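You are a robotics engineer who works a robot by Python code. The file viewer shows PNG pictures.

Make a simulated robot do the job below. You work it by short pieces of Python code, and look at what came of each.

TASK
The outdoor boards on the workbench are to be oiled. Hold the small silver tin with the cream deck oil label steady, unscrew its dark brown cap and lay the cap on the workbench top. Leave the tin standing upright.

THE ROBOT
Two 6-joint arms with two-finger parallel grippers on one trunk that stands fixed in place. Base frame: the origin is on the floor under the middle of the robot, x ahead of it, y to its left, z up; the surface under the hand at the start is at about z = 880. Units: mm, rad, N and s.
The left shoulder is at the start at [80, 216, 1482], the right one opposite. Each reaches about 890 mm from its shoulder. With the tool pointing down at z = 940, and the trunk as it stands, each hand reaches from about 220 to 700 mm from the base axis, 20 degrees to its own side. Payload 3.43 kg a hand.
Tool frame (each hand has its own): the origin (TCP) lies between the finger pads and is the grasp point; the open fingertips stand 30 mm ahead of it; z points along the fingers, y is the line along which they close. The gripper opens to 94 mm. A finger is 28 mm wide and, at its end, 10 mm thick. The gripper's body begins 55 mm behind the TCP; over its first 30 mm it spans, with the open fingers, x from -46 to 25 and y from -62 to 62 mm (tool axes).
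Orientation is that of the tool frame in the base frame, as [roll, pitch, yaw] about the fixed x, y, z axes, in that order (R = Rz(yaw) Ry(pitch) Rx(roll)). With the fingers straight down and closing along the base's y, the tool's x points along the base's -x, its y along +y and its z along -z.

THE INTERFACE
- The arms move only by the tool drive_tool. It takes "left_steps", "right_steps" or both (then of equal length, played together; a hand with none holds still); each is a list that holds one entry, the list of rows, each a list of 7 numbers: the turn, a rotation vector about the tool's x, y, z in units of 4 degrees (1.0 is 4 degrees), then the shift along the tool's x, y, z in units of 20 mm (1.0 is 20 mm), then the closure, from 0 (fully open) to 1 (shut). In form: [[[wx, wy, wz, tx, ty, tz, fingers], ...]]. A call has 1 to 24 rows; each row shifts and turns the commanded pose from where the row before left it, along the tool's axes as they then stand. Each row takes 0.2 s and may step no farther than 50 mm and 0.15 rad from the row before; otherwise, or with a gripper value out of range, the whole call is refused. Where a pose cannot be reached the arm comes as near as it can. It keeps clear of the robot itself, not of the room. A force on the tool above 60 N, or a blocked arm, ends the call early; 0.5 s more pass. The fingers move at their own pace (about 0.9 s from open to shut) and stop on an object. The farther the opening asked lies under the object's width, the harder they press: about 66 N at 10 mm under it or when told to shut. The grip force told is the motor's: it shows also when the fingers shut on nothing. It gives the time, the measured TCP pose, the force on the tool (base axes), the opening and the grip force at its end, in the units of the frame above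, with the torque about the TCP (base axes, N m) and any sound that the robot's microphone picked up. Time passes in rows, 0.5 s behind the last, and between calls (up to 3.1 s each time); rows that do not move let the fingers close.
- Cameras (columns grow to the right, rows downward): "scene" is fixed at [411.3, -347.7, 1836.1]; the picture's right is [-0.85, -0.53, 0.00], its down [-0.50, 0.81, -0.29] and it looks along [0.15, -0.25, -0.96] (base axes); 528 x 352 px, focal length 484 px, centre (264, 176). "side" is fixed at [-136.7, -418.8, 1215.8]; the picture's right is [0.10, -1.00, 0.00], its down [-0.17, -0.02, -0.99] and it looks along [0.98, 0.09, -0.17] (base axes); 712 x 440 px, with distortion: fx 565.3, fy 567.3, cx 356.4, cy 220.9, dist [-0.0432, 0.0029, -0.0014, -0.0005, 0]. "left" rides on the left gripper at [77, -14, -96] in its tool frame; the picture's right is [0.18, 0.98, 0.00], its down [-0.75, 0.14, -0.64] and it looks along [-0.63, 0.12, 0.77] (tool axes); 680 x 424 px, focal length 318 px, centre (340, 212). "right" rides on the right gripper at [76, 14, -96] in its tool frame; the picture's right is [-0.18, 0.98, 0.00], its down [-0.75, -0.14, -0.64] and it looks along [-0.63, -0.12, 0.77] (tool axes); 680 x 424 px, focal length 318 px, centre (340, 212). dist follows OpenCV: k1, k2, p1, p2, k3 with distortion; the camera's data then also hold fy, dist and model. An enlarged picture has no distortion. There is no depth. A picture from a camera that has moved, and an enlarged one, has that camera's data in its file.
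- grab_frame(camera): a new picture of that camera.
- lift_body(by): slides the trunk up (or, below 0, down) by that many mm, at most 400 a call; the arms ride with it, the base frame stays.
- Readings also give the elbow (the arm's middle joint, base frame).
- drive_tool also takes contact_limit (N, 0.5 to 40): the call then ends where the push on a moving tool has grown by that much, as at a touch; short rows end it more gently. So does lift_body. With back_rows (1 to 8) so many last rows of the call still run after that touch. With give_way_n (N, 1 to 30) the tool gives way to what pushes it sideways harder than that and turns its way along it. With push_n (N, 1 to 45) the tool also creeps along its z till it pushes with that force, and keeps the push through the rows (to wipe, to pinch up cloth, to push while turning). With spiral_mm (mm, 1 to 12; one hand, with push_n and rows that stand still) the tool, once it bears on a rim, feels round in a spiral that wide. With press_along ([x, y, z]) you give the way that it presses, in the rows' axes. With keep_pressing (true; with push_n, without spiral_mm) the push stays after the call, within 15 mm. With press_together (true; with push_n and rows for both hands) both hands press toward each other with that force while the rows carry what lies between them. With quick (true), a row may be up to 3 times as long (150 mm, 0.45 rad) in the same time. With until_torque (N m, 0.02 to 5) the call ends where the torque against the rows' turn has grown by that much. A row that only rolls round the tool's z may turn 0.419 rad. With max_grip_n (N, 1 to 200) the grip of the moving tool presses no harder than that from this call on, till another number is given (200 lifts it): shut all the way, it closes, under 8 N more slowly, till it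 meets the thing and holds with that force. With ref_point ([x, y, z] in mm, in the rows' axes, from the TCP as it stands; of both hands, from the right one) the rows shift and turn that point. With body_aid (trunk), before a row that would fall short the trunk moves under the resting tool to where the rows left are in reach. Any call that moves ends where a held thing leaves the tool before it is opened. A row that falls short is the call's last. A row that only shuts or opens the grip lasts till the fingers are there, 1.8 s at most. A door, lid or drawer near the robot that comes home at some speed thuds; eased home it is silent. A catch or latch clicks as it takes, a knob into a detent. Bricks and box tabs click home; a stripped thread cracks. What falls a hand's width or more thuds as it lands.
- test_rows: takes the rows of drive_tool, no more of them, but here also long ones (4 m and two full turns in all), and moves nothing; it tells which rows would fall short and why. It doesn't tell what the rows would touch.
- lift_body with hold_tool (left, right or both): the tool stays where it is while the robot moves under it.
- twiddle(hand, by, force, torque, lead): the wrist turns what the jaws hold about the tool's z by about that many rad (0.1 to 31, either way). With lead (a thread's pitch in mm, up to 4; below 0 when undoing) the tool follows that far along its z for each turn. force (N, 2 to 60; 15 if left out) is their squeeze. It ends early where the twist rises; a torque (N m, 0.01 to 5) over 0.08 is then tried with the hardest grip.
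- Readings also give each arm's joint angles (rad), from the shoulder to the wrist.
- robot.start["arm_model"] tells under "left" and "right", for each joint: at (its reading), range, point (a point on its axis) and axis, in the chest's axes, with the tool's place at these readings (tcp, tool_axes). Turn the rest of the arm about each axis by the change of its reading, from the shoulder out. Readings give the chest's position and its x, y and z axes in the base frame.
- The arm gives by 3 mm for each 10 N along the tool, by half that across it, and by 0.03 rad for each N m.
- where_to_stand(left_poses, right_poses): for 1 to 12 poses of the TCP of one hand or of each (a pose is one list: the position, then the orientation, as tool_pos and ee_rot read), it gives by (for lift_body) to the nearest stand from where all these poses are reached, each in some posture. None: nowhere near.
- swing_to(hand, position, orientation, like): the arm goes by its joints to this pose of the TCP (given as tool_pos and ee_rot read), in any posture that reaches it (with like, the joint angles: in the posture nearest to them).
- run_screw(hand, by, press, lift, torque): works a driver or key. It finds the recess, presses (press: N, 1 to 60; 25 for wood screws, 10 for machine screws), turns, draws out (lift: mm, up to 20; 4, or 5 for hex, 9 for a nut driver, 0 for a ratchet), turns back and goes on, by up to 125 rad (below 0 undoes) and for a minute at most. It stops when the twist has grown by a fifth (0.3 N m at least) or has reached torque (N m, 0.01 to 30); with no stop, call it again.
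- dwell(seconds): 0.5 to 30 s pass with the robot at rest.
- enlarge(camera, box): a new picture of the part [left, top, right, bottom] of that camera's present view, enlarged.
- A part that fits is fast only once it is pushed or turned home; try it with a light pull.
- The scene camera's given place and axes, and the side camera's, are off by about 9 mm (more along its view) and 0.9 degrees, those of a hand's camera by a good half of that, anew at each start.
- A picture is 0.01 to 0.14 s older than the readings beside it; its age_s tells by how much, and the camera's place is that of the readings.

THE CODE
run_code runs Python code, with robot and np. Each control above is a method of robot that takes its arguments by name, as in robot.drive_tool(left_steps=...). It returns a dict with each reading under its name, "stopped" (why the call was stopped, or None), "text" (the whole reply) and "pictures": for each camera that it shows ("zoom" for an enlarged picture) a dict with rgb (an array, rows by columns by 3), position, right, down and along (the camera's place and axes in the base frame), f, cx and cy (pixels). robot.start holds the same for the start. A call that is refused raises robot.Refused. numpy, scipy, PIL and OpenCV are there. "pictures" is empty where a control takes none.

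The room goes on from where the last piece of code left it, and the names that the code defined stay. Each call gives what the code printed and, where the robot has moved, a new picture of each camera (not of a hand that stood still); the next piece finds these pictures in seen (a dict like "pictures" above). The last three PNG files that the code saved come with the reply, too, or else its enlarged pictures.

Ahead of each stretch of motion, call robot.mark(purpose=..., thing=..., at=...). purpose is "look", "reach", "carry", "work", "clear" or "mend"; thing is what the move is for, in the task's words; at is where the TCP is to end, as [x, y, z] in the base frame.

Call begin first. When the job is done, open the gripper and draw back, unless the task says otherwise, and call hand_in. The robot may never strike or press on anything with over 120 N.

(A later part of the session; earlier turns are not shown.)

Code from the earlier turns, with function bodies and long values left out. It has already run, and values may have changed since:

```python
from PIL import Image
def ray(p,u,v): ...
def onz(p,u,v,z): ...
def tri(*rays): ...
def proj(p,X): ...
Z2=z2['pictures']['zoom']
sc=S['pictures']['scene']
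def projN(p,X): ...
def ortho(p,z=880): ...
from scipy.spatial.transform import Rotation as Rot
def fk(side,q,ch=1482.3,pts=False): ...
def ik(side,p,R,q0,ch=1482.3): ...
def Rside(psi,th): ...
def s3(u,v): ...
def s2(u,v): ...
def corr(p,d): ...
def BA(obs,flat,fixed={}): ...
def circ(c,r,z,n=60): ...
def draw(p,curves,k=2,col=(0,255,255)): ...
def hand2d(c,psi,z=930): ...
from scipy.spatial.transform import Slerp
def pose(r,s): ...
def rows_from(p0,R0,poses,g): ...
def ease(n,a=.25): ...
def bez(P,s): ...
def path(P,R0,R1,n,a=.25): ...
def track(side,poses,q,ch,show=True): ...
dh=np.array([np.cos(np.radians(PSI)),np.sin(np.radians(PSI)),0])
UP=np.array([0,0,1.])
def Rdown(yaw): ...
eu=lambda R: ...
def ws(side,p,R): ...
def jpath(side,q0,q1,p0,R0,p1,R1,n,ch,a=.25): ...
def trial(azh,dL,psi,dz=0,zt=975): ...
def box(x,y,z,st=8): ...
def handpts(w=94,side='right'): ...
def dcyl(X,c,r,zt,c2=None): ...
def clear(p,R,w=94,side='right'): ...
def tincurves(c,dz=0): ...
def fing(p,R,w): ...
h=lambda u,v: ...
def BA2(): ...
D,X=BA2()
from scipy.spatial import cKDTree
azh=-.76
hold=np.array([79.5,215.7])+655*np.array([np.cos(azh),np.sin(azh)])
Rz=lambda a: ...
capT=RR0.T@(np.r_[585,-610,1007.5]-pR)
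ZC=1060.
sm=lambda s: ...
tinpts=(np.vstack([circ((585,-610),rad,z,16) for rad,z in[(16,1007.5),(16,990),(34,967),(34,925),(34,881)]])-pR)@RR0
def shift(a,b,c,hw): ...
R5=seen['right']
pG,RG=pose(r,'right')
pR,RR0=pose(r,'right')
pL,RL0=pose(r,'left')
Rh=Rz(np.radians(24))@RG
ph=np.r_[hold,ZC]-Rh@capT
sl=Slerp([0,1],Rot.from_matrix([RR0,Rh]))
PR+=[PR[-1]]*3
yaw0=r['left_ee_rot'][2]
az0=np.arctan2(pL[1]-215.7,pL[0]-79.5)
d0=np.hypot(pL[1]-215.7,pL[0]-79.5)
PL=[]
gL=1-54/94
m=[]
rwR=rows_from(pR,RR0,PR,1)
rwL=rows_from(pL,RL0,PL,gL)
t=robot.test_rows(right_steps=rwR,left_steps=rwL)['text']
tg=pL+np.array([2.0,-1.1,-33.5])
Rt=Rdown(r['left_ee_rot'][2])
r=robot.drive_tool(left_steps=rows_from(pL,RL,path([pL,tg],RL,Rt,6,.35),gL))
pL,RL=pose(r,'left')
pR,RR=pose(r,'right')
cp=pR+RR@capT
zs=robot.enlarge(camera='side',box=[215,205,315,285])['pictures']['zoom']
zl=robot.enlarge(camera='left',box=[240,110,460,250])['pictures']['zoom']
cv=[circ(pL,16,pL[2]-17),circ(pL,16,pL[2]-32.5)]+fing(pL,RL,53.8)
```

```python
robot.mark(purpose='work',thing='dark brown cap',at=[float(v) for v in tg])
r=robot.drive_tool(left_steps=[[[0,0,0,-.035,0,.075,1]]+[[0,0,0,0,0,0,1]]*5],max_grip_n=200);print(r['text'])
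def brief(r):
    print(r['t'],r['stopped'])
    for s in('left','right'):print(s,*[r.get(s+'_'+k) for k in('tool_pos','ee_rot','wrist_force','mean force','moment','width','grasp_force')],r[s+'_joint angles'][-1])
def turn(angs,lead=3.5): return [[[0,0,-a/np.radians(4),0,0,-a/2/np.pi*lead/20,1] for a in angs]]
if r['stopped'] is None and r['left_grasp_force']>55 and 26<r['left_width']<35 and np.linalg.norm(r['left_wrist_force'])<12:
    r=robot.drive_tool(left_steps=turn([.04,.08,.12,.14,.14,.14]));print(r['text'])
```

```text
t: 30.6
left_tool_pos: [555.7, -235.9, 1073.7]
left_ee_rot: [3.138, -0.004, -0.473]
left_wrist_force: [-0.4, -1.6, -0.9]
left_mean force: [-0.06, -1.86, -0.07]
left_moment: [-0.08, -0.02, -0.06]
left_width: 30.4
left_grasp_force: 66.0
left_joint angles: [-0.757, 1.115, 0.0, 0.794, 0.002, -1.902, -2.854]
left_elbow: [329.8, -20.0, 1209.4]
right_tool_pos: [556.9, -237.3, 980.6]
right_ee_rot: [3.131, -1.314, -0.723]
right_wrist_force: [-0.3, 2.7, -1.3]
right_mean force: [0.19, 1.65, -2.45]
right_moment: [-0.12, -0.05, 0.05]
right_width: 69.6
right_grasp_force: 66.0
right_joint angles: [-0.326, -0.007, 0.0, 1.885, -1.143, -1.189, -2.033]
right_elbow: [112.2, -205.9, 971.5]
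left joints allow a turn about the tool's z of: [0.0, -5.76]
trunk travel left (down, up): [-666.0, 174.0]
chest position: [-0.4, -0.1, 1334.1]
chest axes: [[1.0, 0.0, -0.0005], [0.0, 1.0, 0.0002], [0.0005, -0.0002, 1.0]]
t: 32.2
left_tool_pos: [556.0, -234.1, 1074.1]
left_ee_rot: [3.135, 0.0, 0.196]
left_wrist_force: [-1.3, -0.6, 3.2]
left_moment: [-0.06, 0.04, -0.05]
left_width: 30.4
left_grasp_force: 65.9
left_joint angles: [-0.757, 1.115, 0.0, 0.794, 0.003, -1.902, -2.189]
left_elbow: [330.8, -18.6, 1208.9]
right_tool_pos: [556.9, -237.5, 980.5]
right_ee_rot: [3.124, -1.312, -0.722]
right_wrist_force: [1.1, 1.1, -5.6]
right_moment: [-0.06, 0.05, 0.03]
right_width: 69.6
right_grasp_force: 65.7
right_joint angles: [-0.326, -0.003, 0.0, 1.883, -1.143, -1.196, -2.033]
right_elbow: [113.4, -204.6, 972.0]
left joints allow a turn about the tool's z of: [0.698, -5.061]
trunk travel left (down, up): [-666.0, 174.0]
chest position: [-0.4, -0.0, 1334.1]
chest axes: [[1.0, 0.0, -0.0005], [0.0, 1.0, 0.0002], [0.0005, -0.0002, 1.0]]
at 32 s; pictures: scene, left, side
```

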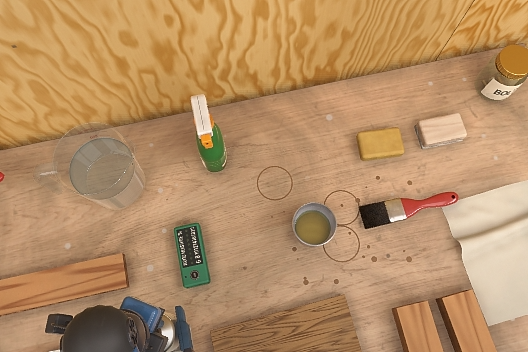

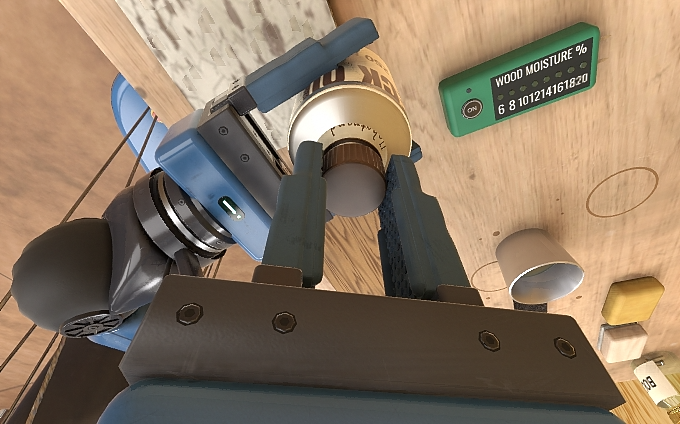

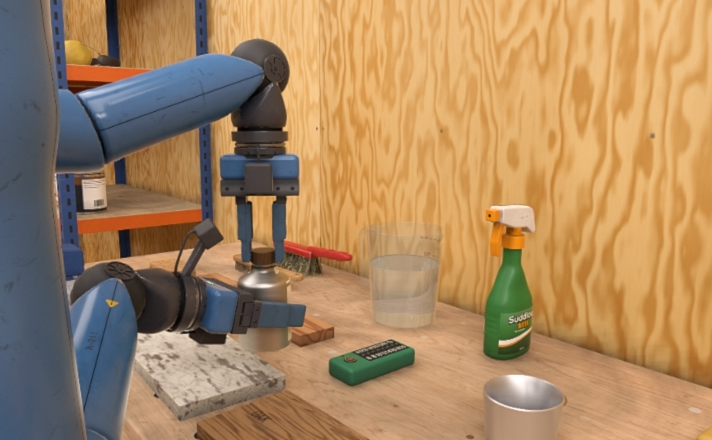

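```python
try:
    r=robot.drive_tool(left_steps=turn([.15,.25]+[.3]*6+[.2,.1],5))
except robot.Refused as e:
    print(e);r=robot.drive_tool(left_steps=turn([.147]*17,5))
print(r['text'])
g=robot.grab_frame(camera='right')['pictures']['right'];Image.fromarray(np.hstack([R5['rgb'],g['rgb']])).save('b.png')
zs=robot.enlarge(camera='side',box=[215,205,315,285])['pictures']['zoom'];Image.fromarray(zs['rgb']).save('a.png')
```

```text
t: 34.5
left_tool_pos: [555.3, -235.9, 1075.4]
left_ee_rot: [-3.139, -0.006, 2.702]
left_wrist_force: [-2.1, 2.6, 2.3]
left_moment: [0.11, 0.1, -0.03]
left_width: 30.4
left_grasp_force: 66.2
left_joint angles: [-0.759, 1.126, 0.0, 0.78, 0.003, -1.906, 0.319]
left_elbow: [329.7, -20.7, 1212.7]
right_tool_pos: [557.5, -238.6, 980.1]
right_ee_rot: [3.121, -1.306, -0.716]
right_wrist_force: [4.0, -3.1, -5.6]
right_moment: [0.03, 0.22, 0.01]
right_width: 69.6
right_grasp_force: 66.1
right_joint angles: [-0.323, -0.002, 0.0, 1.885, -1.134, -1.196, -2.042]
right_elbow: [113.4, -204.6, 972.0]
left joints allow a turn about the tool's z of: [3.316, -2.618]
trunk travel left (down, up): [-666.0, 174.0]
chest position: [-0.5, -0.1, 1334.1]
chest axes: [[1.0, 0.0, -0.0005], [0.0, 1.0, 0.0002], [0.0005, -0.0002, 1.0]]
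at 34 s; pictures: scene, left, side, b.png, a.png
```

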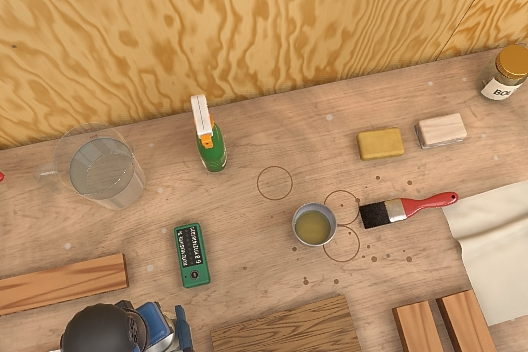

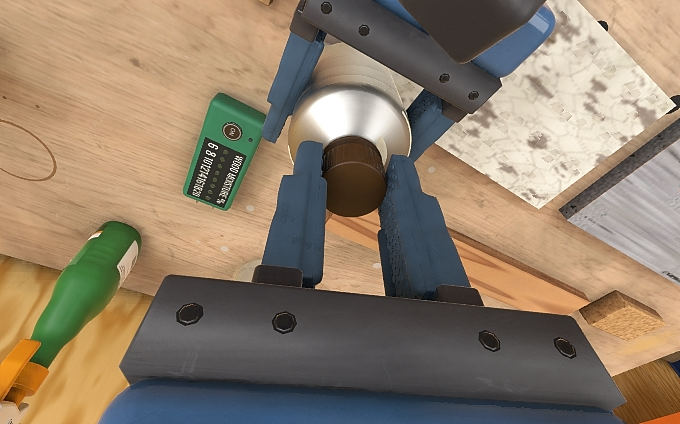

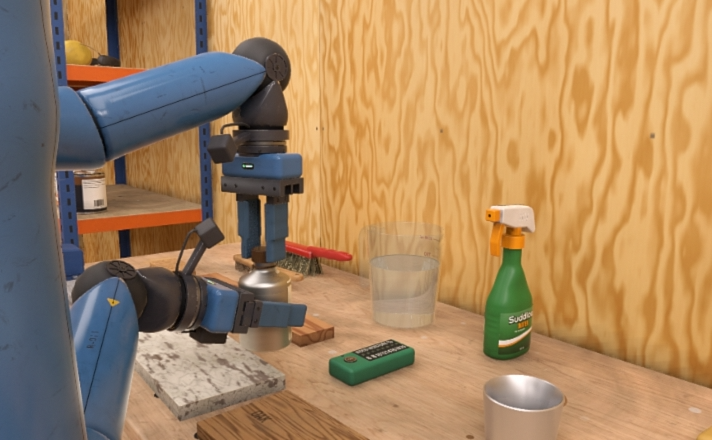

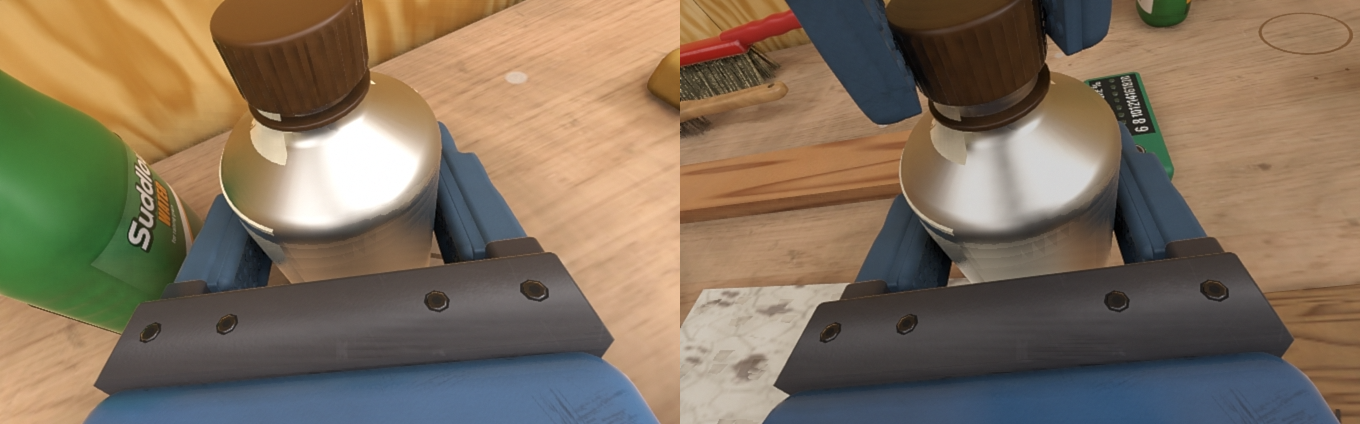

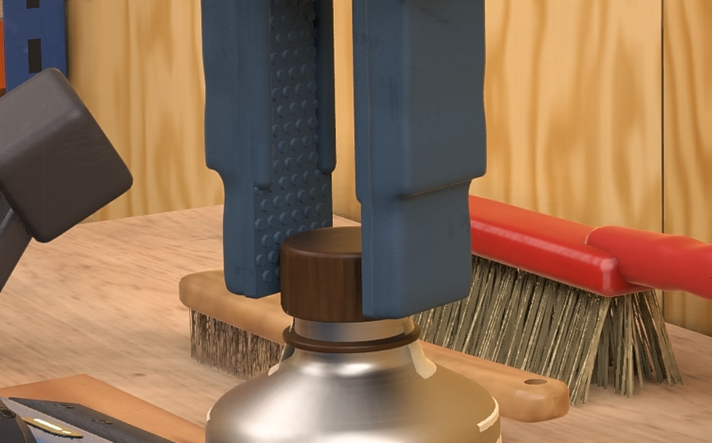

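```python
r=robot.drive_tool(left_steps=turn([.15,.25]+[.3]*6+[.2,.1],8));print(r['text'])
if r['stopped'] is None:
    r=robot.drive_tool(left_steps=[[[0,0,0,0,0,-.075,1]]*4],contact_limit=6);print(r['text'])
g=robot.grab_frame(camera='right')['pictures']['right'];Image.fromarray(np.hstack([R5['rgb'],g['rgb']])).save('b.png')
zs=robot.enlarge(camera='side',box=[215,205,315,285])['pictures']['zoom'];Image.fromarray(zs['rgb']).save('a.png')
```

```text
t: 36.8
left_tool_pos: [556.1, -235.4, 1076.0]
left_ee_rot: [3.134, -0.01, -1.089]
left_wrist_force: [-1.1, -2.5, 0.7]
left_moment: [-0.04, 0.03, 0.02]
left_width: 30.4
left_grasp_force: 66.1
left_joint angles: [-0.756, 1.119, 0.0, 0.796, 0.009, -1.909, 2.812]
left_elbow: [327.9, -19.6, 1210.0]
right_tool_pos: [557.7, -236.7, 979.4]
right_ee_rot: [3.117, -1.314, -0.713]
right_wrist_force: [0.5, 1.7, -3.1]
right_moment: [-0.16, 0.06, -0.02]
right_width: 69.6
right_grasp_force: 65.7
right_joint angles: [-0.328, -0.005, 0.0, 1.883, -1.147, -1.194, -2.033]
right_elbow: [114.9, -202.4, 969.7]
left joints allow a turn about the tool's z of: [5.76, -0.175]
trunk travel left (down, up): [-666.0, 174.0]
chest position: [-0.5, -0.0, 1334.1]
chest axes: [[1.0, 0.0, -0.0004], [0.0, 1.0, 0.0002], [0.0004, -0.0002, 1.0]]
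t: 37.8
left_tool_pos: [557.5, -234.6, 1082.2]
left_ee_rot: [-3.139, -0.009, -1.089]
left_wrist_force: [-0.1, -0.7, -0.4]
left_moment: [-0.07, 0.02, 0.0]
left_width: 30.4
left_grasp_force: 65.7
left_joint angles: [-0.757, 1.126, 0.0, 0.801, 0.002, -1.918, 2.812]
left_elbow: [330.0, -20.0, 1215.2]
right_tool_pos: [557.6, -237.1, 979.1]
right_ee_rot: [3.121, -1.314, -0.718]
right_wrist_force: [0.6, 2.3, -2.1]
right_moment: [-0.1, 0.04, 0.0]
right_width: 69.6
right_grasp_force: 65.5
right_joint angles: [-0.326, -0.005, 0.0, 1.883, -1.145, -1.196, -2.033]
right_elbow: [114.9, -202.4, 969.7]
left joints allow a turn about the tool's z of: [5.76, -0.175]
trunk travel left (down, up): [-666.0, 174.0]
chest position: [-0.4, -0.1, 1334.1]
chest axes: [[1.0, 0.0, -0.0005], [0.0, 1.0, 0.0003], [0.0005, -0.0003, 1.0]]
at 38 s; pictures: scene, left, side, b.png, a.png
```

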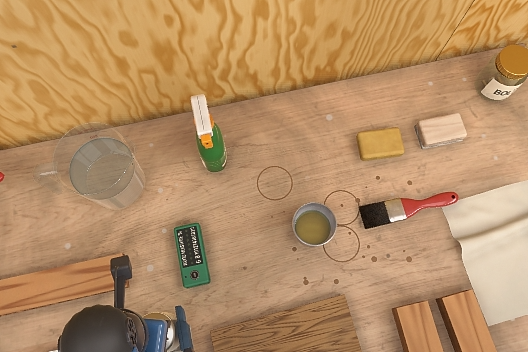

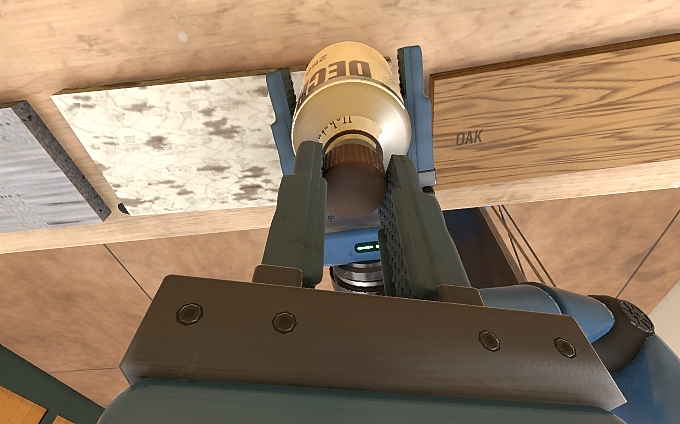

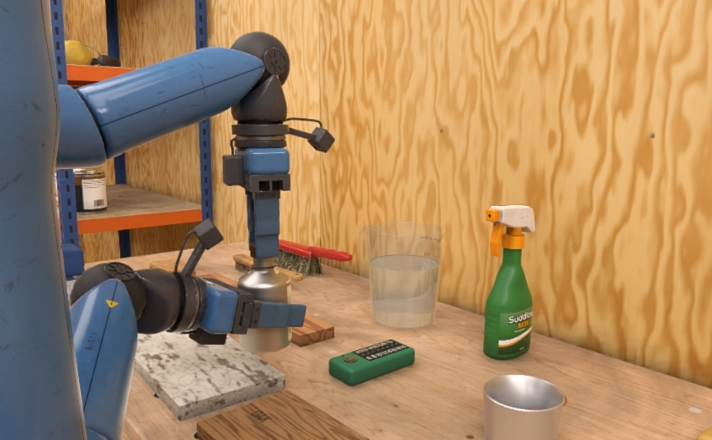

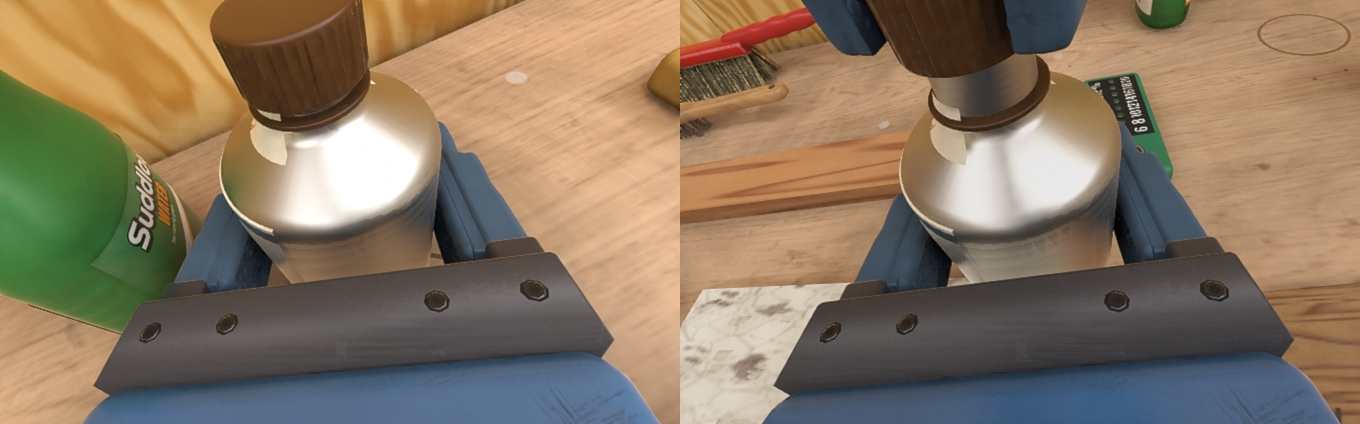

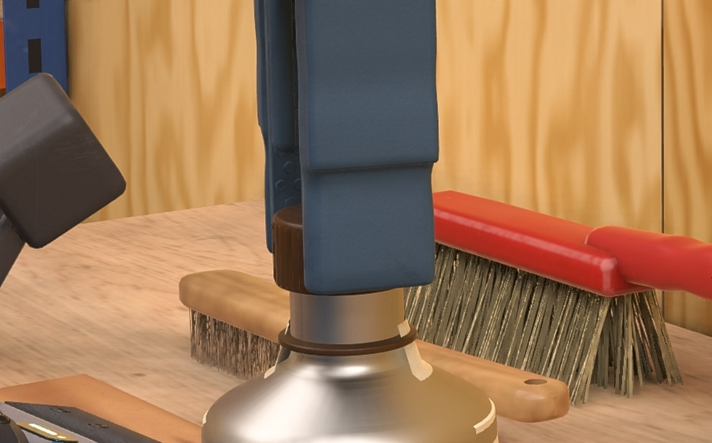

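```python
spot=np.array([583,-263.])
Rc=Rdown(np.radians(-60))@Rot.from_rotvec([0,np.radians(14.5),0]).as_matrix();print(Rc[:,2])
pc=np.r_[spot,881+4]-33.5*Rc[:,2]
robot.mark(purpose='carry',thing='dark brown cap',at=[float(v) for v in pc])
r=robot.drive_tool(left_steps=[[[0,0,0,0,0,-d/20,1] for d in(3,4,5,5,5,3)]],contact_limit=8);print(r['text'])
CH=1334.1
pR,RR0=pose(r,'right');pL,RL0=pose(r,'left')
pe=pG+10*UP-6*dh
PR=path([pR,pR+np.array([-60,-110,6]),pe+52*UP-180*dh,pe+52*UP-15*dh,pe],RR0,RG,24,.33)
sl=Slerp([0,1],Rot.from_matrix([RR0,RG]))
PR=[(p,sl(sm(s/.75)).as_matrix()) for (p,_),s in zip(PR,ease(24,.33))]
PL=[(pL,RL0)]*7+path([pL,pL+np.array([10,-8,-50]),pc+85*UP,pc+30*UP],RL0,Rc,17,.35)
QL=track('left',PL[7:]+[(pc,Rc),(pc-4*UP,Rc)],r['left_joint angles'],CH)
for (a,A),(b,B) in zip(PR,PL):
    HL=cKDTree(np.vstack([handpts(31,'left'),box((-16,16),(-16,16),(18,34))])@B.T+b);TP=tinpts@A.T+a;c=clear(a+[3,2.6,-3],A,71)
    print(np.round(a),np.round(b),np.round([c['spray'],c['cup'],c['meter'],HL.query(handpts(71)@A.T+a)[0].min(),HL.query(TP)[0].min(),dcyl(TP,(569,-350),32,908,(627,-408))]))
rwR=rows_from(pR,RR0,PR,1);rwL=rows_from(pL,RL0,PL,1)
print(robot.test_rows(right_steps=rwR,left_steps=rwL)['text'])
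zs=robot.enlarge(camera='side',box=[215,205,315,285])['pictures']['zoom'];Image.fromarray(zs['rgb']).save('a.png')
```

```text
[ 0.125 -0.217 -0.968]
t: 39.4
left_tool_pos: [556.3, -234.5, 1107.7]
left_ee_rot: [-3.139, -0.008, -1.089]
left_wrist_force: [0.7, 0.0, -0.2]
left_moment: [-0.01, 0.0, 0.04]
left_width: 30.4
left_grasp_force: 66.4
left_joint angles: [-0.757, 1.157, 0.0, 0.82, 0.0, -1.969, 2.81]
left_elbow: [331.0, -23.2, 1221.5]
right_tool_pos: [557.5, -237.1, 978.9]
right_ee_rot: [3.13, -1.311, -0.719]
right_wrist_force: [0.4, 0.5, -2.8]
right_moment: [0.01, -0.02, 0.0]
right_width: 69.6
right_grasp_force: 65.7
right_joint angles: [-0.325, -0.01, 0.0, 1.888, -1.138, -1.185, -2.037]
right_elbow: [112.4, -205.1, 972.6]
left joints allow a turn about the tool's z of: [5.76, -0.175]
trunk travel left (down, up): [-666.0, 174.0]
chest position: [-0.4, -0.1, 1334.1]
chest axes: [[1.0, 0.0, -0.0005], [0.0, 1.0, 0.0002], [0.0005, -0.0002, 1.0]]
[ 557. -235. 1107.] [-0.76  1.16  0.81  0.   -1.96  2.81] 0.0 elb [ 332.  -22. 1222.] wr [ 555. -233. 1312.]
[ 557. -235. 1103.] [-0.76  1.15  0.81  0.   -1.95  2.81] 0.0 elb [ 332.  -22. 1220.] wr [ 555. -233. 1308.]
[ 558. -236. 1097.] [-0.75  1.14  0.81  0.01 -1.93  2.81] 0.0 elb [ 331.  -21. 1217.] wr [ 556. -232. 1302.]
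[ 560. -238. 1089.] [-0.75  1.13  0.81  0.01 -1.91  2.81] 0.0 elb [ 330.  -19. 1213.] wr [ 556. -231. 1294.]
[ 562. -240. 1079.] [-0.75  1.12  0.81  0.02 -1.87  2.82] 0.0 elb [ 329.  -18. 1208.] wr [ 556. -230. 1283.]
[ 565. -242. 1066.] [-0.75  1.1   0.8   0.02 -1.83  2.82] 0.0 elb [ 328.  -16. 1202.] wr [ 557. -228. 1270.]
[ 567. -244. 1051.] [-0.75  1.08  0.79  0.03 -1.78  2.82] 0.0 elb [ 327.  -14. 1196.] wr [ 558. -227. 1255.]
[ 570. -247. 1037.] [-0.75  1.07  0.78  0.04 -1.73  2.82] 0.0 elb [ 326.  -12. 1190.] wr [ 558. -226. 1240.]
[ 572. -249. 1022.] [-0.74  1.05  0.76  0.04 -1.68  2.83] 0.0 elb [ 324.   -9. 1185.] wr [ 558. -224. 1225.]
[ 575. -251. 1007.] [-0.74  1.03  0.75  0.05 -1.62  2.83] 0.0 elb [ 323.   -7. 1180.] wr [ 558. -222. 1210.]
[ 576. -253.  993.] [-0.74  1.02  0.73  0.06 -1.57  2.83] 0.0 elb [ 322.   -5. 1174.] wr [ 557. -220. 1194.]
[ 578. -254.  979.] [-0.74  1.    0.72  0.06 -1.52  2.83] 0.0 elb [ 320.   -3. 1169.] wr [ 557. -218. 1179.]
[ 578. -255.  968.] [-0.74  0.99  0.71  0.07 -1.48  2.83] 0.0 elb [ 319.   -1. 1165.] wr [ 556. -216. 1167.]
[ 579. -256.  959.] [-0.74  0.98  0.7   0.07 -1.45  2.83] 0.0 elb [ 318.    1. 1161.] wr [ 555. -214. 1158.]
[ 579. -256.  952.] [-0.73  0.97  0.7   0.08 -1.43  2.83] 0.0 elb [ 317.    2. 1158.] wr [ 554. -212. 1151.]
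[ 579. -256.  949.] [-0.73  0.96  0.7   0.08 -1.42  2.83] 0.0 elb [ 316.    2. 1156.] wr [ 553. -211. 1147.]
[ 579. -256.  947.] [-0.73  0.96  0.7   0.08 -1.42  2.83] 0.0 elb [ 316.    3. 1156.] wr [ 553. -211. 1146.]
[ 579. -256.  917.] [-0.73  0.98  0.57  0.08 -1.3   2.82] 0.0 elb [ 318.    1. 1161.] wr [ 553. -211. 1116.]
[ 579. -256.  913.] [-0.73  0.98  0.54  0.08 -1.29  2.81] 0.0 elb [ 319.    0. 1163.] wr [ 553. -211. 1112.]
[ 557. -239.  979.] [ 556. -234. 1108.] [242. 237.  60.  29.  18.  53.]
[ 554. -244.  979.] [ 556. -234. 1108.] [238. 232.  58.  27.  18.  49.]
[ 550. -253.  980.] [ 556. -234. 1108.] [232. 222.  56.  25.  17.  42.]
[ 544. -264.  980.] [ 556. -234. 1108.] [224. 209.  55.  21.  17.  34.]
[ 538. -280.  981.] [ 556. -234. 1108.] [214. 193.  54.  24.  18.  28.]
[ 532. -298.  982.] [ 556. -234. 1108.] [202. 173.  55.  35.  29.  25.]
[ 526. -320.  984.] [ 556. -234. 1108.] [189. 151.  54.  48.  48.  26.]
[ 522. -345.  985.] [ 557. -235. 1107.] [175. 127.  55.  46.  71.  27.]
[ 521. -372.  986.] [ 557. -235. 1103.] [159. 103.  56.  52.  94.  28.]
[ 522. -399.  986.] [ 558. -236. 1097.] [134.  81.  53.  55. 113.  28.]
[ 525. -427.  987.] [ 560. -238. 1089.] [108.  63.  49.  62. 133.  35.]
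[ 530. -453.  986.] [ 562. -240. 1079.] [ 81.  50.  48.  61. 155.  45.]
[ 536. -480.  985.] [ 565. -242. 1066.] [ 56.  42.  50.  53. 176.  56.]
[ 543. -506.  983.] [ 567. -244. 1051.] [ 36.  38.  53.  48. 190.  67.]
[ 551. -530.  980.] [ 570. -247. 1037.] [ 26.  29.  56.  45. 205.  79.]
[ 559. -552.  975.] [ 572. -249. 1022.] [ 23.  22.  59.  53. 220.  94.]
[ 566. -571.  970.] [ 575. -251. 1007.] [ 22.  20.  59.  64. 232. 106.]
[ 571. -584.  964.] [ 576. -253.  993.] [ 23.  20.  58.  73. 241. 117.]
[ 575. -594.  958.] [ 578. -254.  979.] [ 23.  19.  57.  79. 248. 125.]
[ 578. -600.  952.] [ 578. -255.  968.] [ 23.  19.  57.  83. 252. 130.]
[ 579. -604.  947.] [ 579. -256.  959.] [ 23.  19.  56.  86. 255. 133.]
[ 580. -605.  943.] [ 579. -256.  952.] [ 23.  19.  55.  87. 257. 134.]
[ 581. -606.  941.] [ 579. -256.  949.] [ 23.  19.  53.  88. 258. 135.]
[ 581. -607.  940.] [ 579. -256.  947.] [ 23.  19.  53.  88. 258. 135.]
every row is in reach
at 39 s; pictures: scene, left, side, a.png
```

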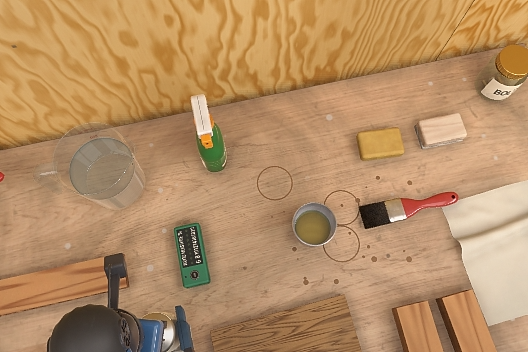

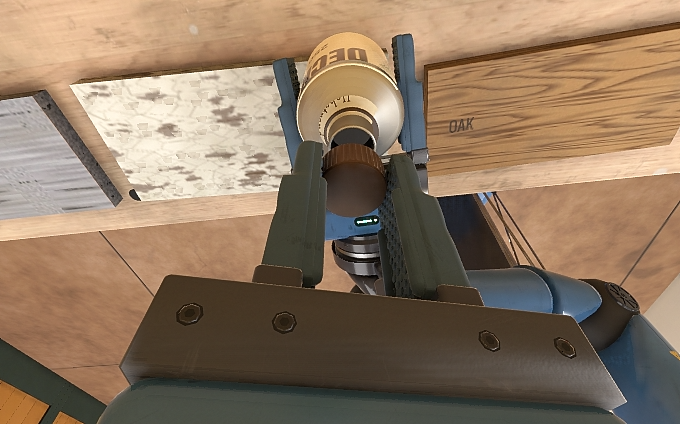

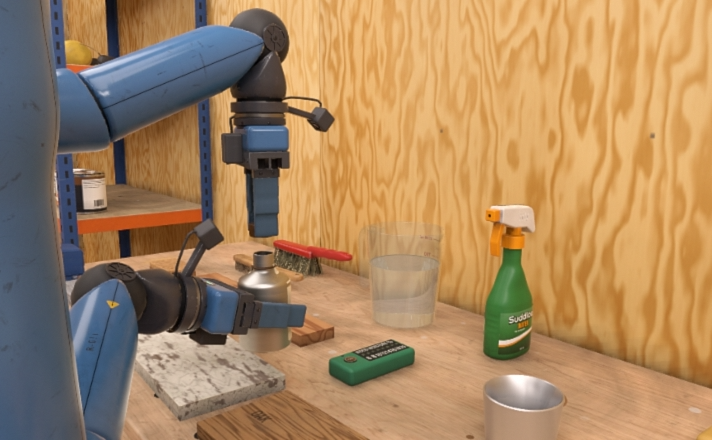

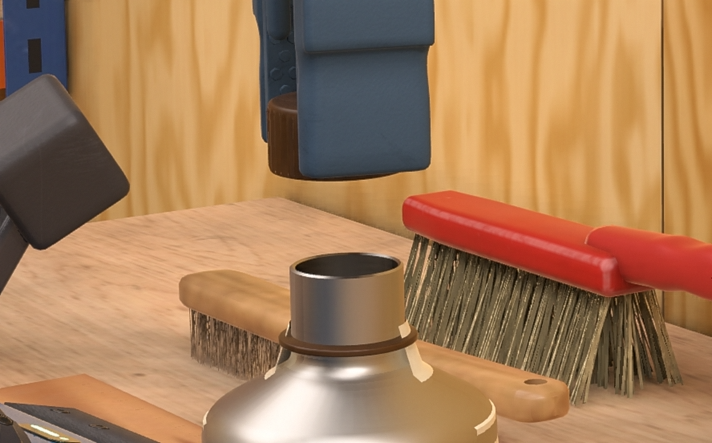

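```python
r=robot.drive_tool(right_steps=rwR,left_steps=rwL);print(r['text'])
for s,(a,A) in(('right',PR[-1]),('left',PL[-1])):
    p,R=pose(r,s);print(p-a,Rot.from_matrix(R@A.T).as_rotvec())
g=robot.grab_frame(camera='left')['pictures']['left']
Image.fromarray(draw(corr(g,D['L']),[circ(spot,16,882)]+fing(pc,Rc,48))).save('a.png')
```

```text
t: 44.7
left_tool_pos: [578.3, -255.1, 949.9]
left_ee_rot: [3.137, -0.251, -1.047]
left_wrist_force: [0.3, -0.2, 0.6]
left_moment: [-0.02, -0.04, -0.03]
left_width: 30.4
left_grasp_force: 66.1
left_joint angles: [-0.733, 0.953, 0.0, 0.714, 0.084, -1.429, 2.827]
left_elbow: [317.1, 3.2, 1153.9]
right_tool_pos: [578.9, -608.0, 939.9]
right_ee_rot: [3.127, -1.309, -1.134]
right_wrist_force: [0.2, 0.1, -2.5]
right_moment: [-0.03, 0.02, 0.02]
right_width: 69.6
right_grasp_force: 65.7
right_joint angles: [0.468, 0.316, 0.0, 1.349, -1.077, -0.763, -2.007]
right_elbow: [212.4, -282.6, 1002.8]
left joints allow a turn about the tool's z of: [5.76, -0.175]
right joints allow a turn about the tool's z of: [4.887, -0.873]
trunk travel left (down, up): [-666.0, 174.0]
chest position: [-0.3, -0.4, 1334.1]
chest axes: [[1.0, 0.0, -0.0006], [0.0, 1.0, 0.0005], [0.0006, -0.0005, 1.0]]
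[-1.86  -1.481 -0.3  ] [-0.002  0.001  0.001]
[-0.506  0.636  2.467] [-0.     0.005 -0.001]
at 45 s; pictures: scene, right, left, side, a.png
```

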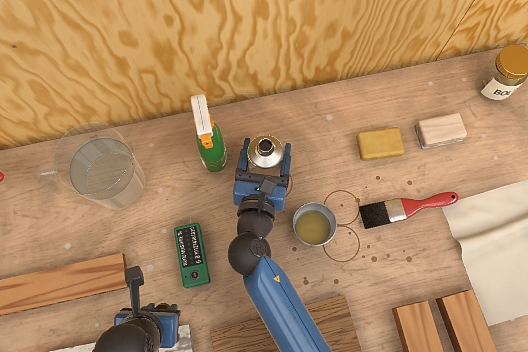

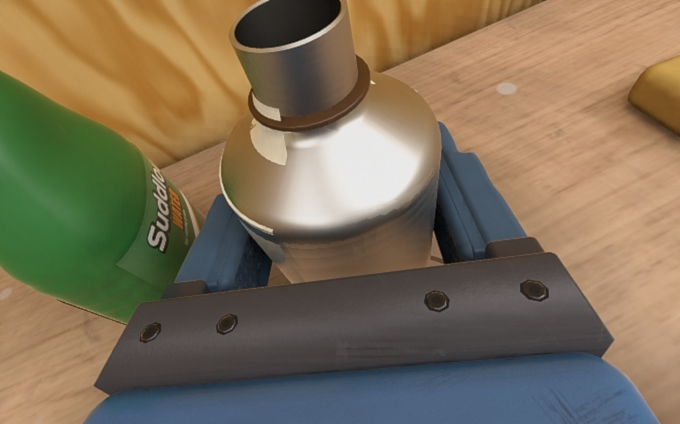

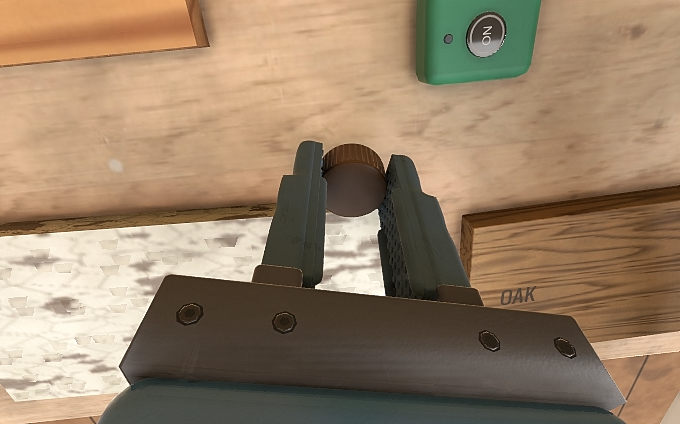

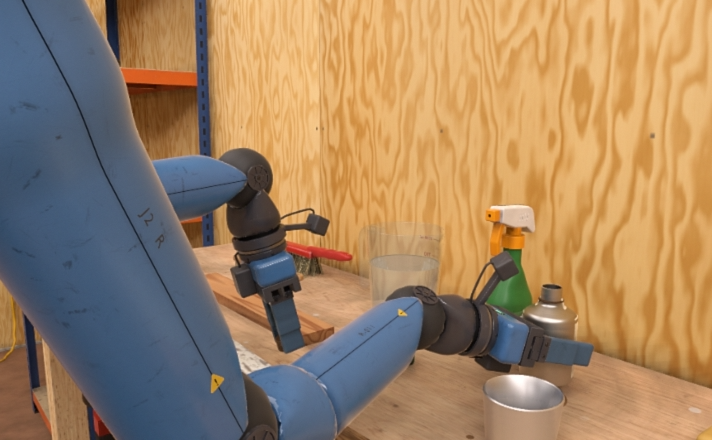

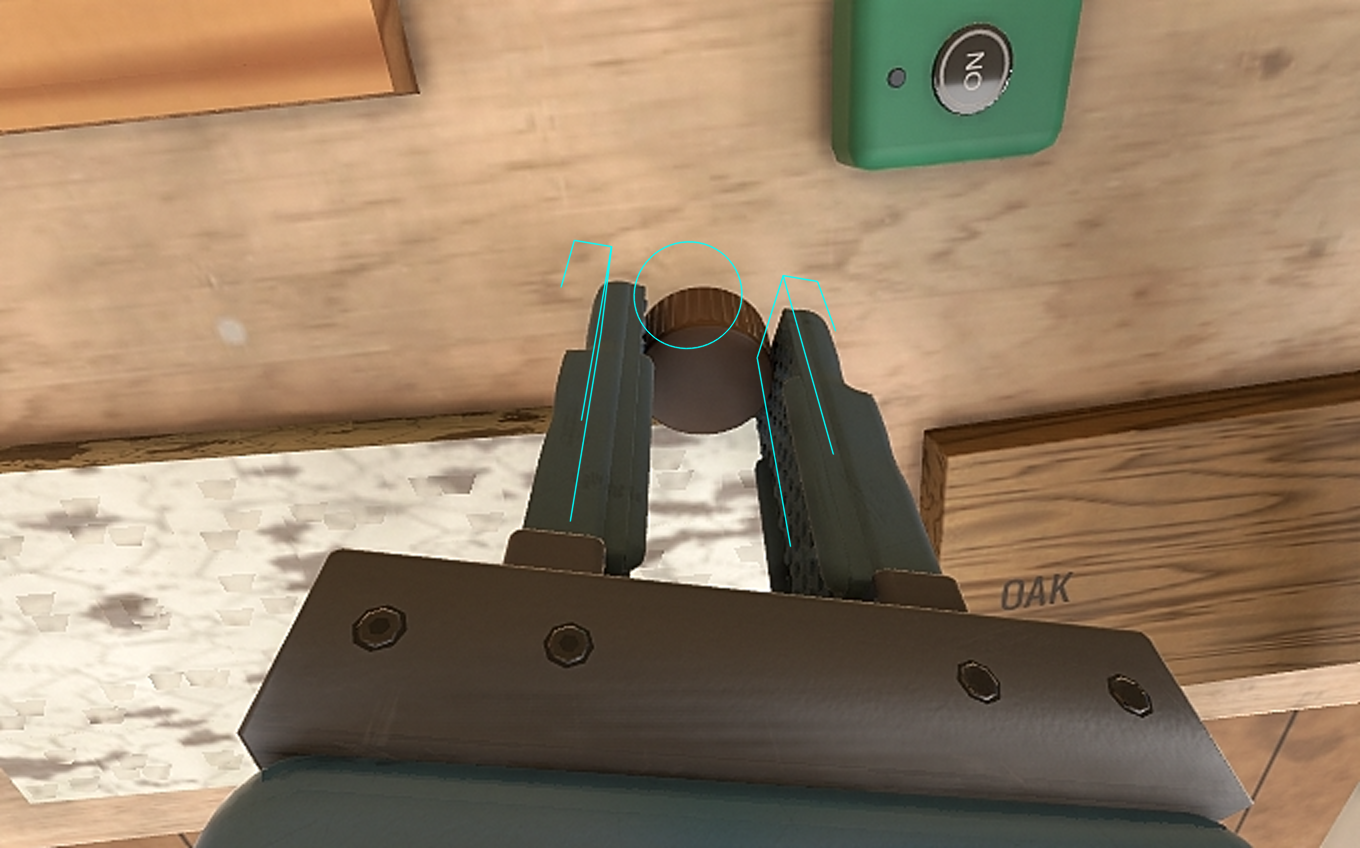

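```python
def down(R,ds,g): return [[[0,0,0,*map(float,R.T@(-d*UP)/20),g] for d in ds]]
pL,RL=pose(r,'left')
r=robot.drive_tool(left_steps=down(RL,[4,5,5,5,4,3,2]+[1.5]*10,1),contact_limit=3);print(r['text'])
zl=robot.enlarge(camera='left',box=[240,110,460,250])['pictures']['zoom'];Image.fromarray(zl['rgb']).save('a.png')
```

```text
t: 47.8
left_tool_pos: [578.3, -256.3, 915.3]
left_ee_rot: [3.137, -0.249, -1.047]
left_wrist_force: [-0.2, 0.6, 1.8]
left_moment: [0.06, 0.01, 0.04]
left_width: 30.4
left_grasp_force: 66.8
left_joint angles: [-0.735, 0.984, 0.0, 0.546, 0.084, -1.293, 2.817]
left_elbow: [319.9, 0.4, 1167.1]
right_tool_pos: [578.6, -607.7, 940.0]
right_ee_rot: [3.125, -1.309, -1.132]
right_wrist_force: [-0.2, 0.1, -2.7]
right_moment: [-0.02, 0.02, 0.01]
right_width: 69.6
right_grasp_force: 65.2
right_joint angles: [0.468, 0.316, 0.0, 1.349, -1.077, -0.763, -2.009]
right_elbow: [212.4, -282.6, 1002.8]
left joints allow a turn about the tool's z of: [5.76, -0.175]
trunk travel left (down, up): [-666.0, 174.0]
chest position: [-0.7, -0.1, 1334.0]
chest axes: [[1.0, 0.0, -0.0003], [0.0, 1.0, 0.0003], [0.0003, -0.0003, 1.0]]
stopped in row 13 (left hand): the force on the tool changed by as much as was asked; the commanded pose now lies on the row's line, as far along as the tool got
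at 48 s; pictures: scene, left, side, a.png
```

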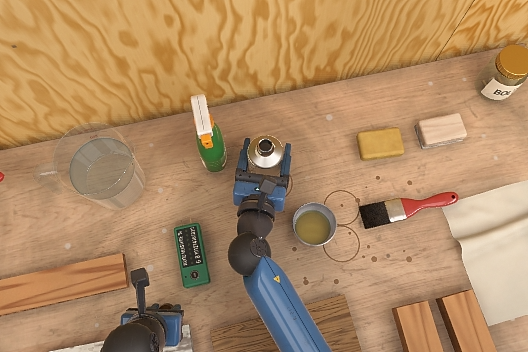

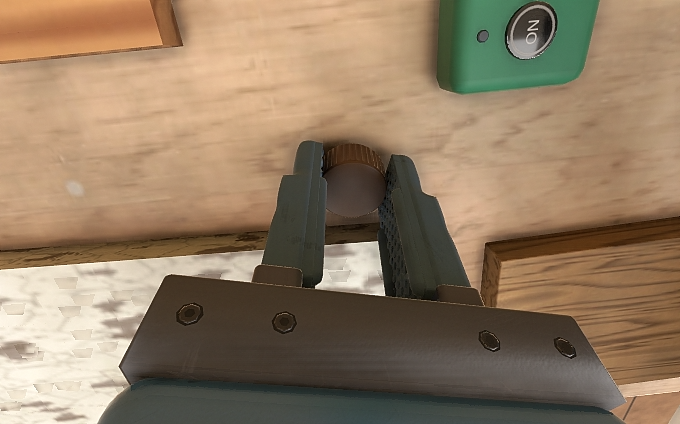

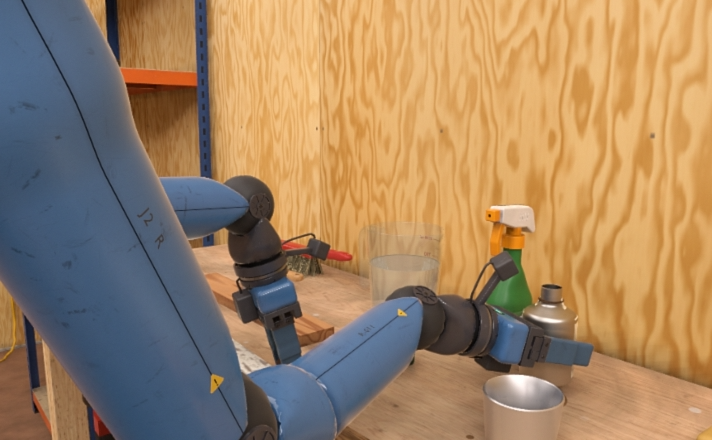

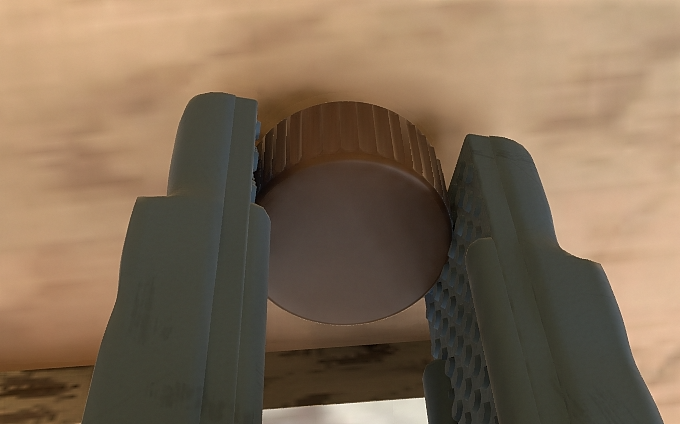

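```python
pL,RL=pose(r,'left');pR,RR=pose(r,'right')
robot.mark(purpose='clear',thing='dark brown cap',at=[float(v) for v in pL])
r=robot.drive_tool(left_steps=[[[0,0,0,0,0,0,1-45/94]]]);brief(r)
robot.mark(purpose='carry',thing='small silver deck oil tin',at=[float(pR[0]),float(pR[1]),930.])
r=robot.drive_tool(right_steps=down(RR,[2,2,2]+[1.2]*8,1),contact_limit=4);print(r['text'])
zl=robot.enlarge(camera='left',box=[240,110,460,250])['pictures']['zoom'];Image.fromarray(zl['rgb']).save('a.png')
```

```text
48.6 None
left [579.3, -255.7, 916.2] [3.135, -0.25, -1.046] [-0.2, -0.3, -0.6] [-0.3, 0.05, 0.63] [-0.01, -0.04, 0.02] 45.5 0.0 2.817
right [578.9, -607.9, 939.9] [3.125, -1.309, -1.13] [-0.2, 0.6, -2.7] [-0.22, -0.15, -2.98] [-0.01, 0.01, -0.02] 69.6 65.9 -2.009
t: 51.3
left_tool_pos: [579.1, -255.6, 916.5]
left_ee_rot: [3.137, -0.249, -1.044]
left_wrist_force: [-0.4, 0.4, 0.1]
left_moment: [0.0, 0.01, 0.0]
left_width: 45.5
left_grasp_force: 0.1
left_joint angles: [-0.735, 0.979, 0.0, 0.553, 0.084, -1.297, 2.817]
left_elbow: [319.0, -0.9, 1162.3]
right_tool_pos: [577.8, -607.0, 930.0]
right_ee_rot: [3.129, -1.31, -1.135]
right_wrist_force: [-0.2, 0.2, -0.9]
right_moment: [0.02, -0.04, 0.01]
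right_width: 69.6
right_grasp_force: 65.5
right_joint angles: [0.468, 0.319, 0.0, 1.309, -1.112, -0.745, -1.96]
right_elbow: [211.3, -281.8, 1002.3]
right joints allow a turn about the tool's z of: [4.887, -1.047]
trunk travel left (down, up): [-666.0, 174.0]
chest position: [-0.7, -0.1, 1334.1]
chest axes: [[1.0, 0.0, -0.0003], [0.0, 1.0, 0.0002], [0.0003, -0.0002, 1.0]]
stopped in row 11 (right hand): the force on the tool changed by as much as was asked; the commanded pose now lies on the row's line, as far along as the tool got
at 51 s; pictures: scene, right, left, side, a.png
```

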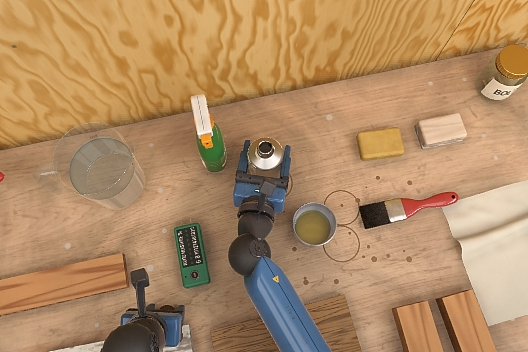

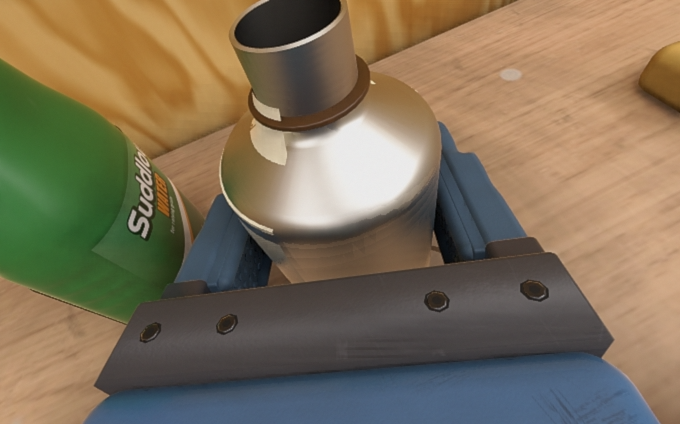

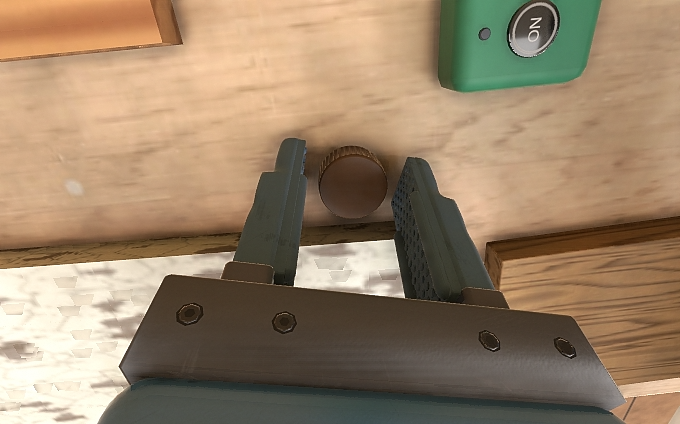

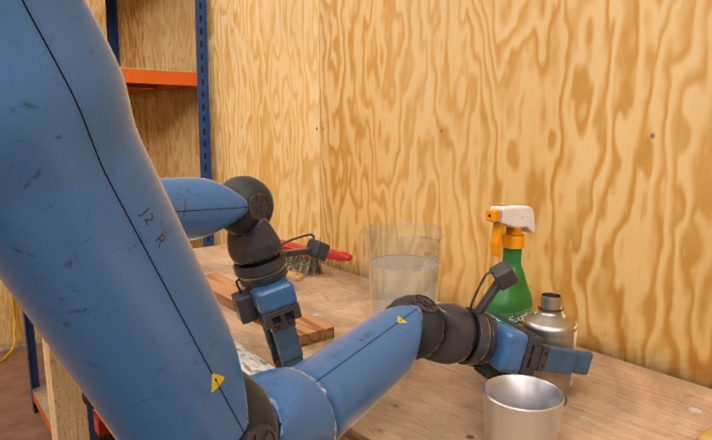

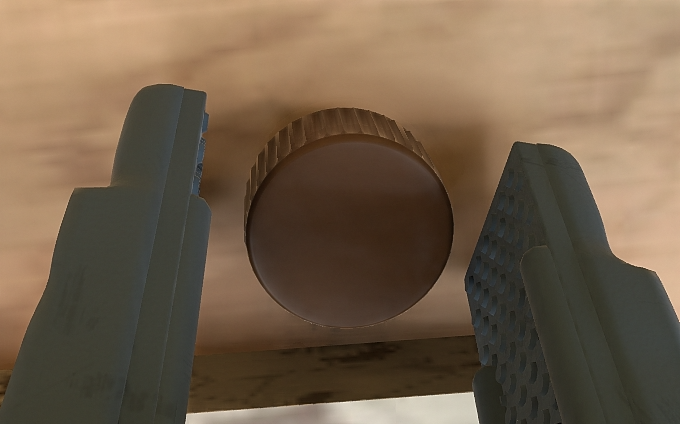

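```python
pL,RL=pose(r,'left');pR,RR=pose(r,'right');nl=np.array([-dh[1],dh[0],0])
pe=pR-135*dh+75*UP+3*nl
PR=path([pR,pR-50*dh+42*UP+1*nl,pe],RR,RR,12,.35)
PL=path([pL,pL+80*UP,pL+np.array([25,75,145])],RL,RL,12,.35)
g=(1-45/94)*(1-np.clip((np.arange(12)-3)/5,0,1))
tin=(pR-4*dh)[:2]+[3,2.6]
m=[list(clear(a+[3,2.6,-3],A).values()) for a,A in PR];print(np.min(m,0))
rwR=rows_from(pR,RR,PR,0);rwL=rows_from(pL,RL,PL,g)
t=robot.test_rows(right_steps=rwR,left_steps=rwL)['text'];print(t)
if t.startswith('every') and np.min(m)>=8:
    robot.mark(purpose='clear',thing='small silver deck oil tin',at=[float(v) for v in pe])
    r=robot.drive_tool(right_steps=[[[0,0,0,0,0,0,0]]]);brief(r)
    if r['right_width']>90:
        r=robot.drive_tool(right_steps=rwR,left_steps=rwL);print(r['text'])
        a=robot.grab_frame(camera='scene')['pictures']['scene'];Image.fromarray(np.hstack([sc['rgb'],a['rgb']])).resize((1584,528),Image.LANCZOS).save('a.png')
        zb=robot.enlarge(camera='side',box=[480,270,630,420])['pictures']['zoom'];Image.fromarray(np.hstack([Z2['rgb'],zb['rgb']])).save('b.png')
```

```text
[ 14  16  10  46 166  20]
every row is in reach
52.3 None
left [578.9, -255.6, 916.7] [3.137, -0.249, -1.044] [0.4, 0.8, 0.8] [0.06, 0.0, -0.16] [-0.02, 0.0, 0.01] 45.5 0.0 2.817
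right [577.7, -608.1, 929.8] [3.129, -1.31, -1.135] [-0.4, 0.9, 1.0] [0.21, -0.07, 0.03] [0.0, -0.01, -0.01] 93.9 0.0 -1.962
t: 55.5
left_tool_pos: [605.6, -179.7, 1059.1]
left_ee_rot: [3.138, -0.249, -1.044]
left_wrist_force: [-0.4, -1.3, -0.4]
left_moment: [0.01, 0.0, 0.04]
left_width: 93.9
left_grasp_force: 0.0
left_joint angles: [-0.613, 0.925, 0.0, 1.122, 0.11, -1.82, 2.749]
left_elbow: [336.8, 36.2, 1147.4]
right_tool_pos: [527.7, -483.1, 1004.4]
right_ee_rot: [3.129, -1.31, -1.134]
right_wrist_force: [0.2, 0.1, 0.5]
right_moment: [0.0, 0.04, -0.01]
right_width: 93.9
right_grasp_force: 0.1
right_joint angles: [0.23, 0.084, 0.0, 1.859, -1.037, -1.101, -2.166]
right_elbow: [146.2, -230.8, 973.2]
left joints allow a turn about the tool's z of: [5.76, -0.175]
right joints allow a turn about the tool's z of: [5.061, -0.698]
trunk travel left (down, up): [-666.0, 174.0]
chest position: [-0.8, 0.1, 1334.1]
chest axes: [[1.0, 0.0, -0.0002], [0.0, 1.0, 0.0001], [0.0002, -0.0001, 1.0]]
at 56 s; pictures: scene, right, left, side, a.png, b.png
```

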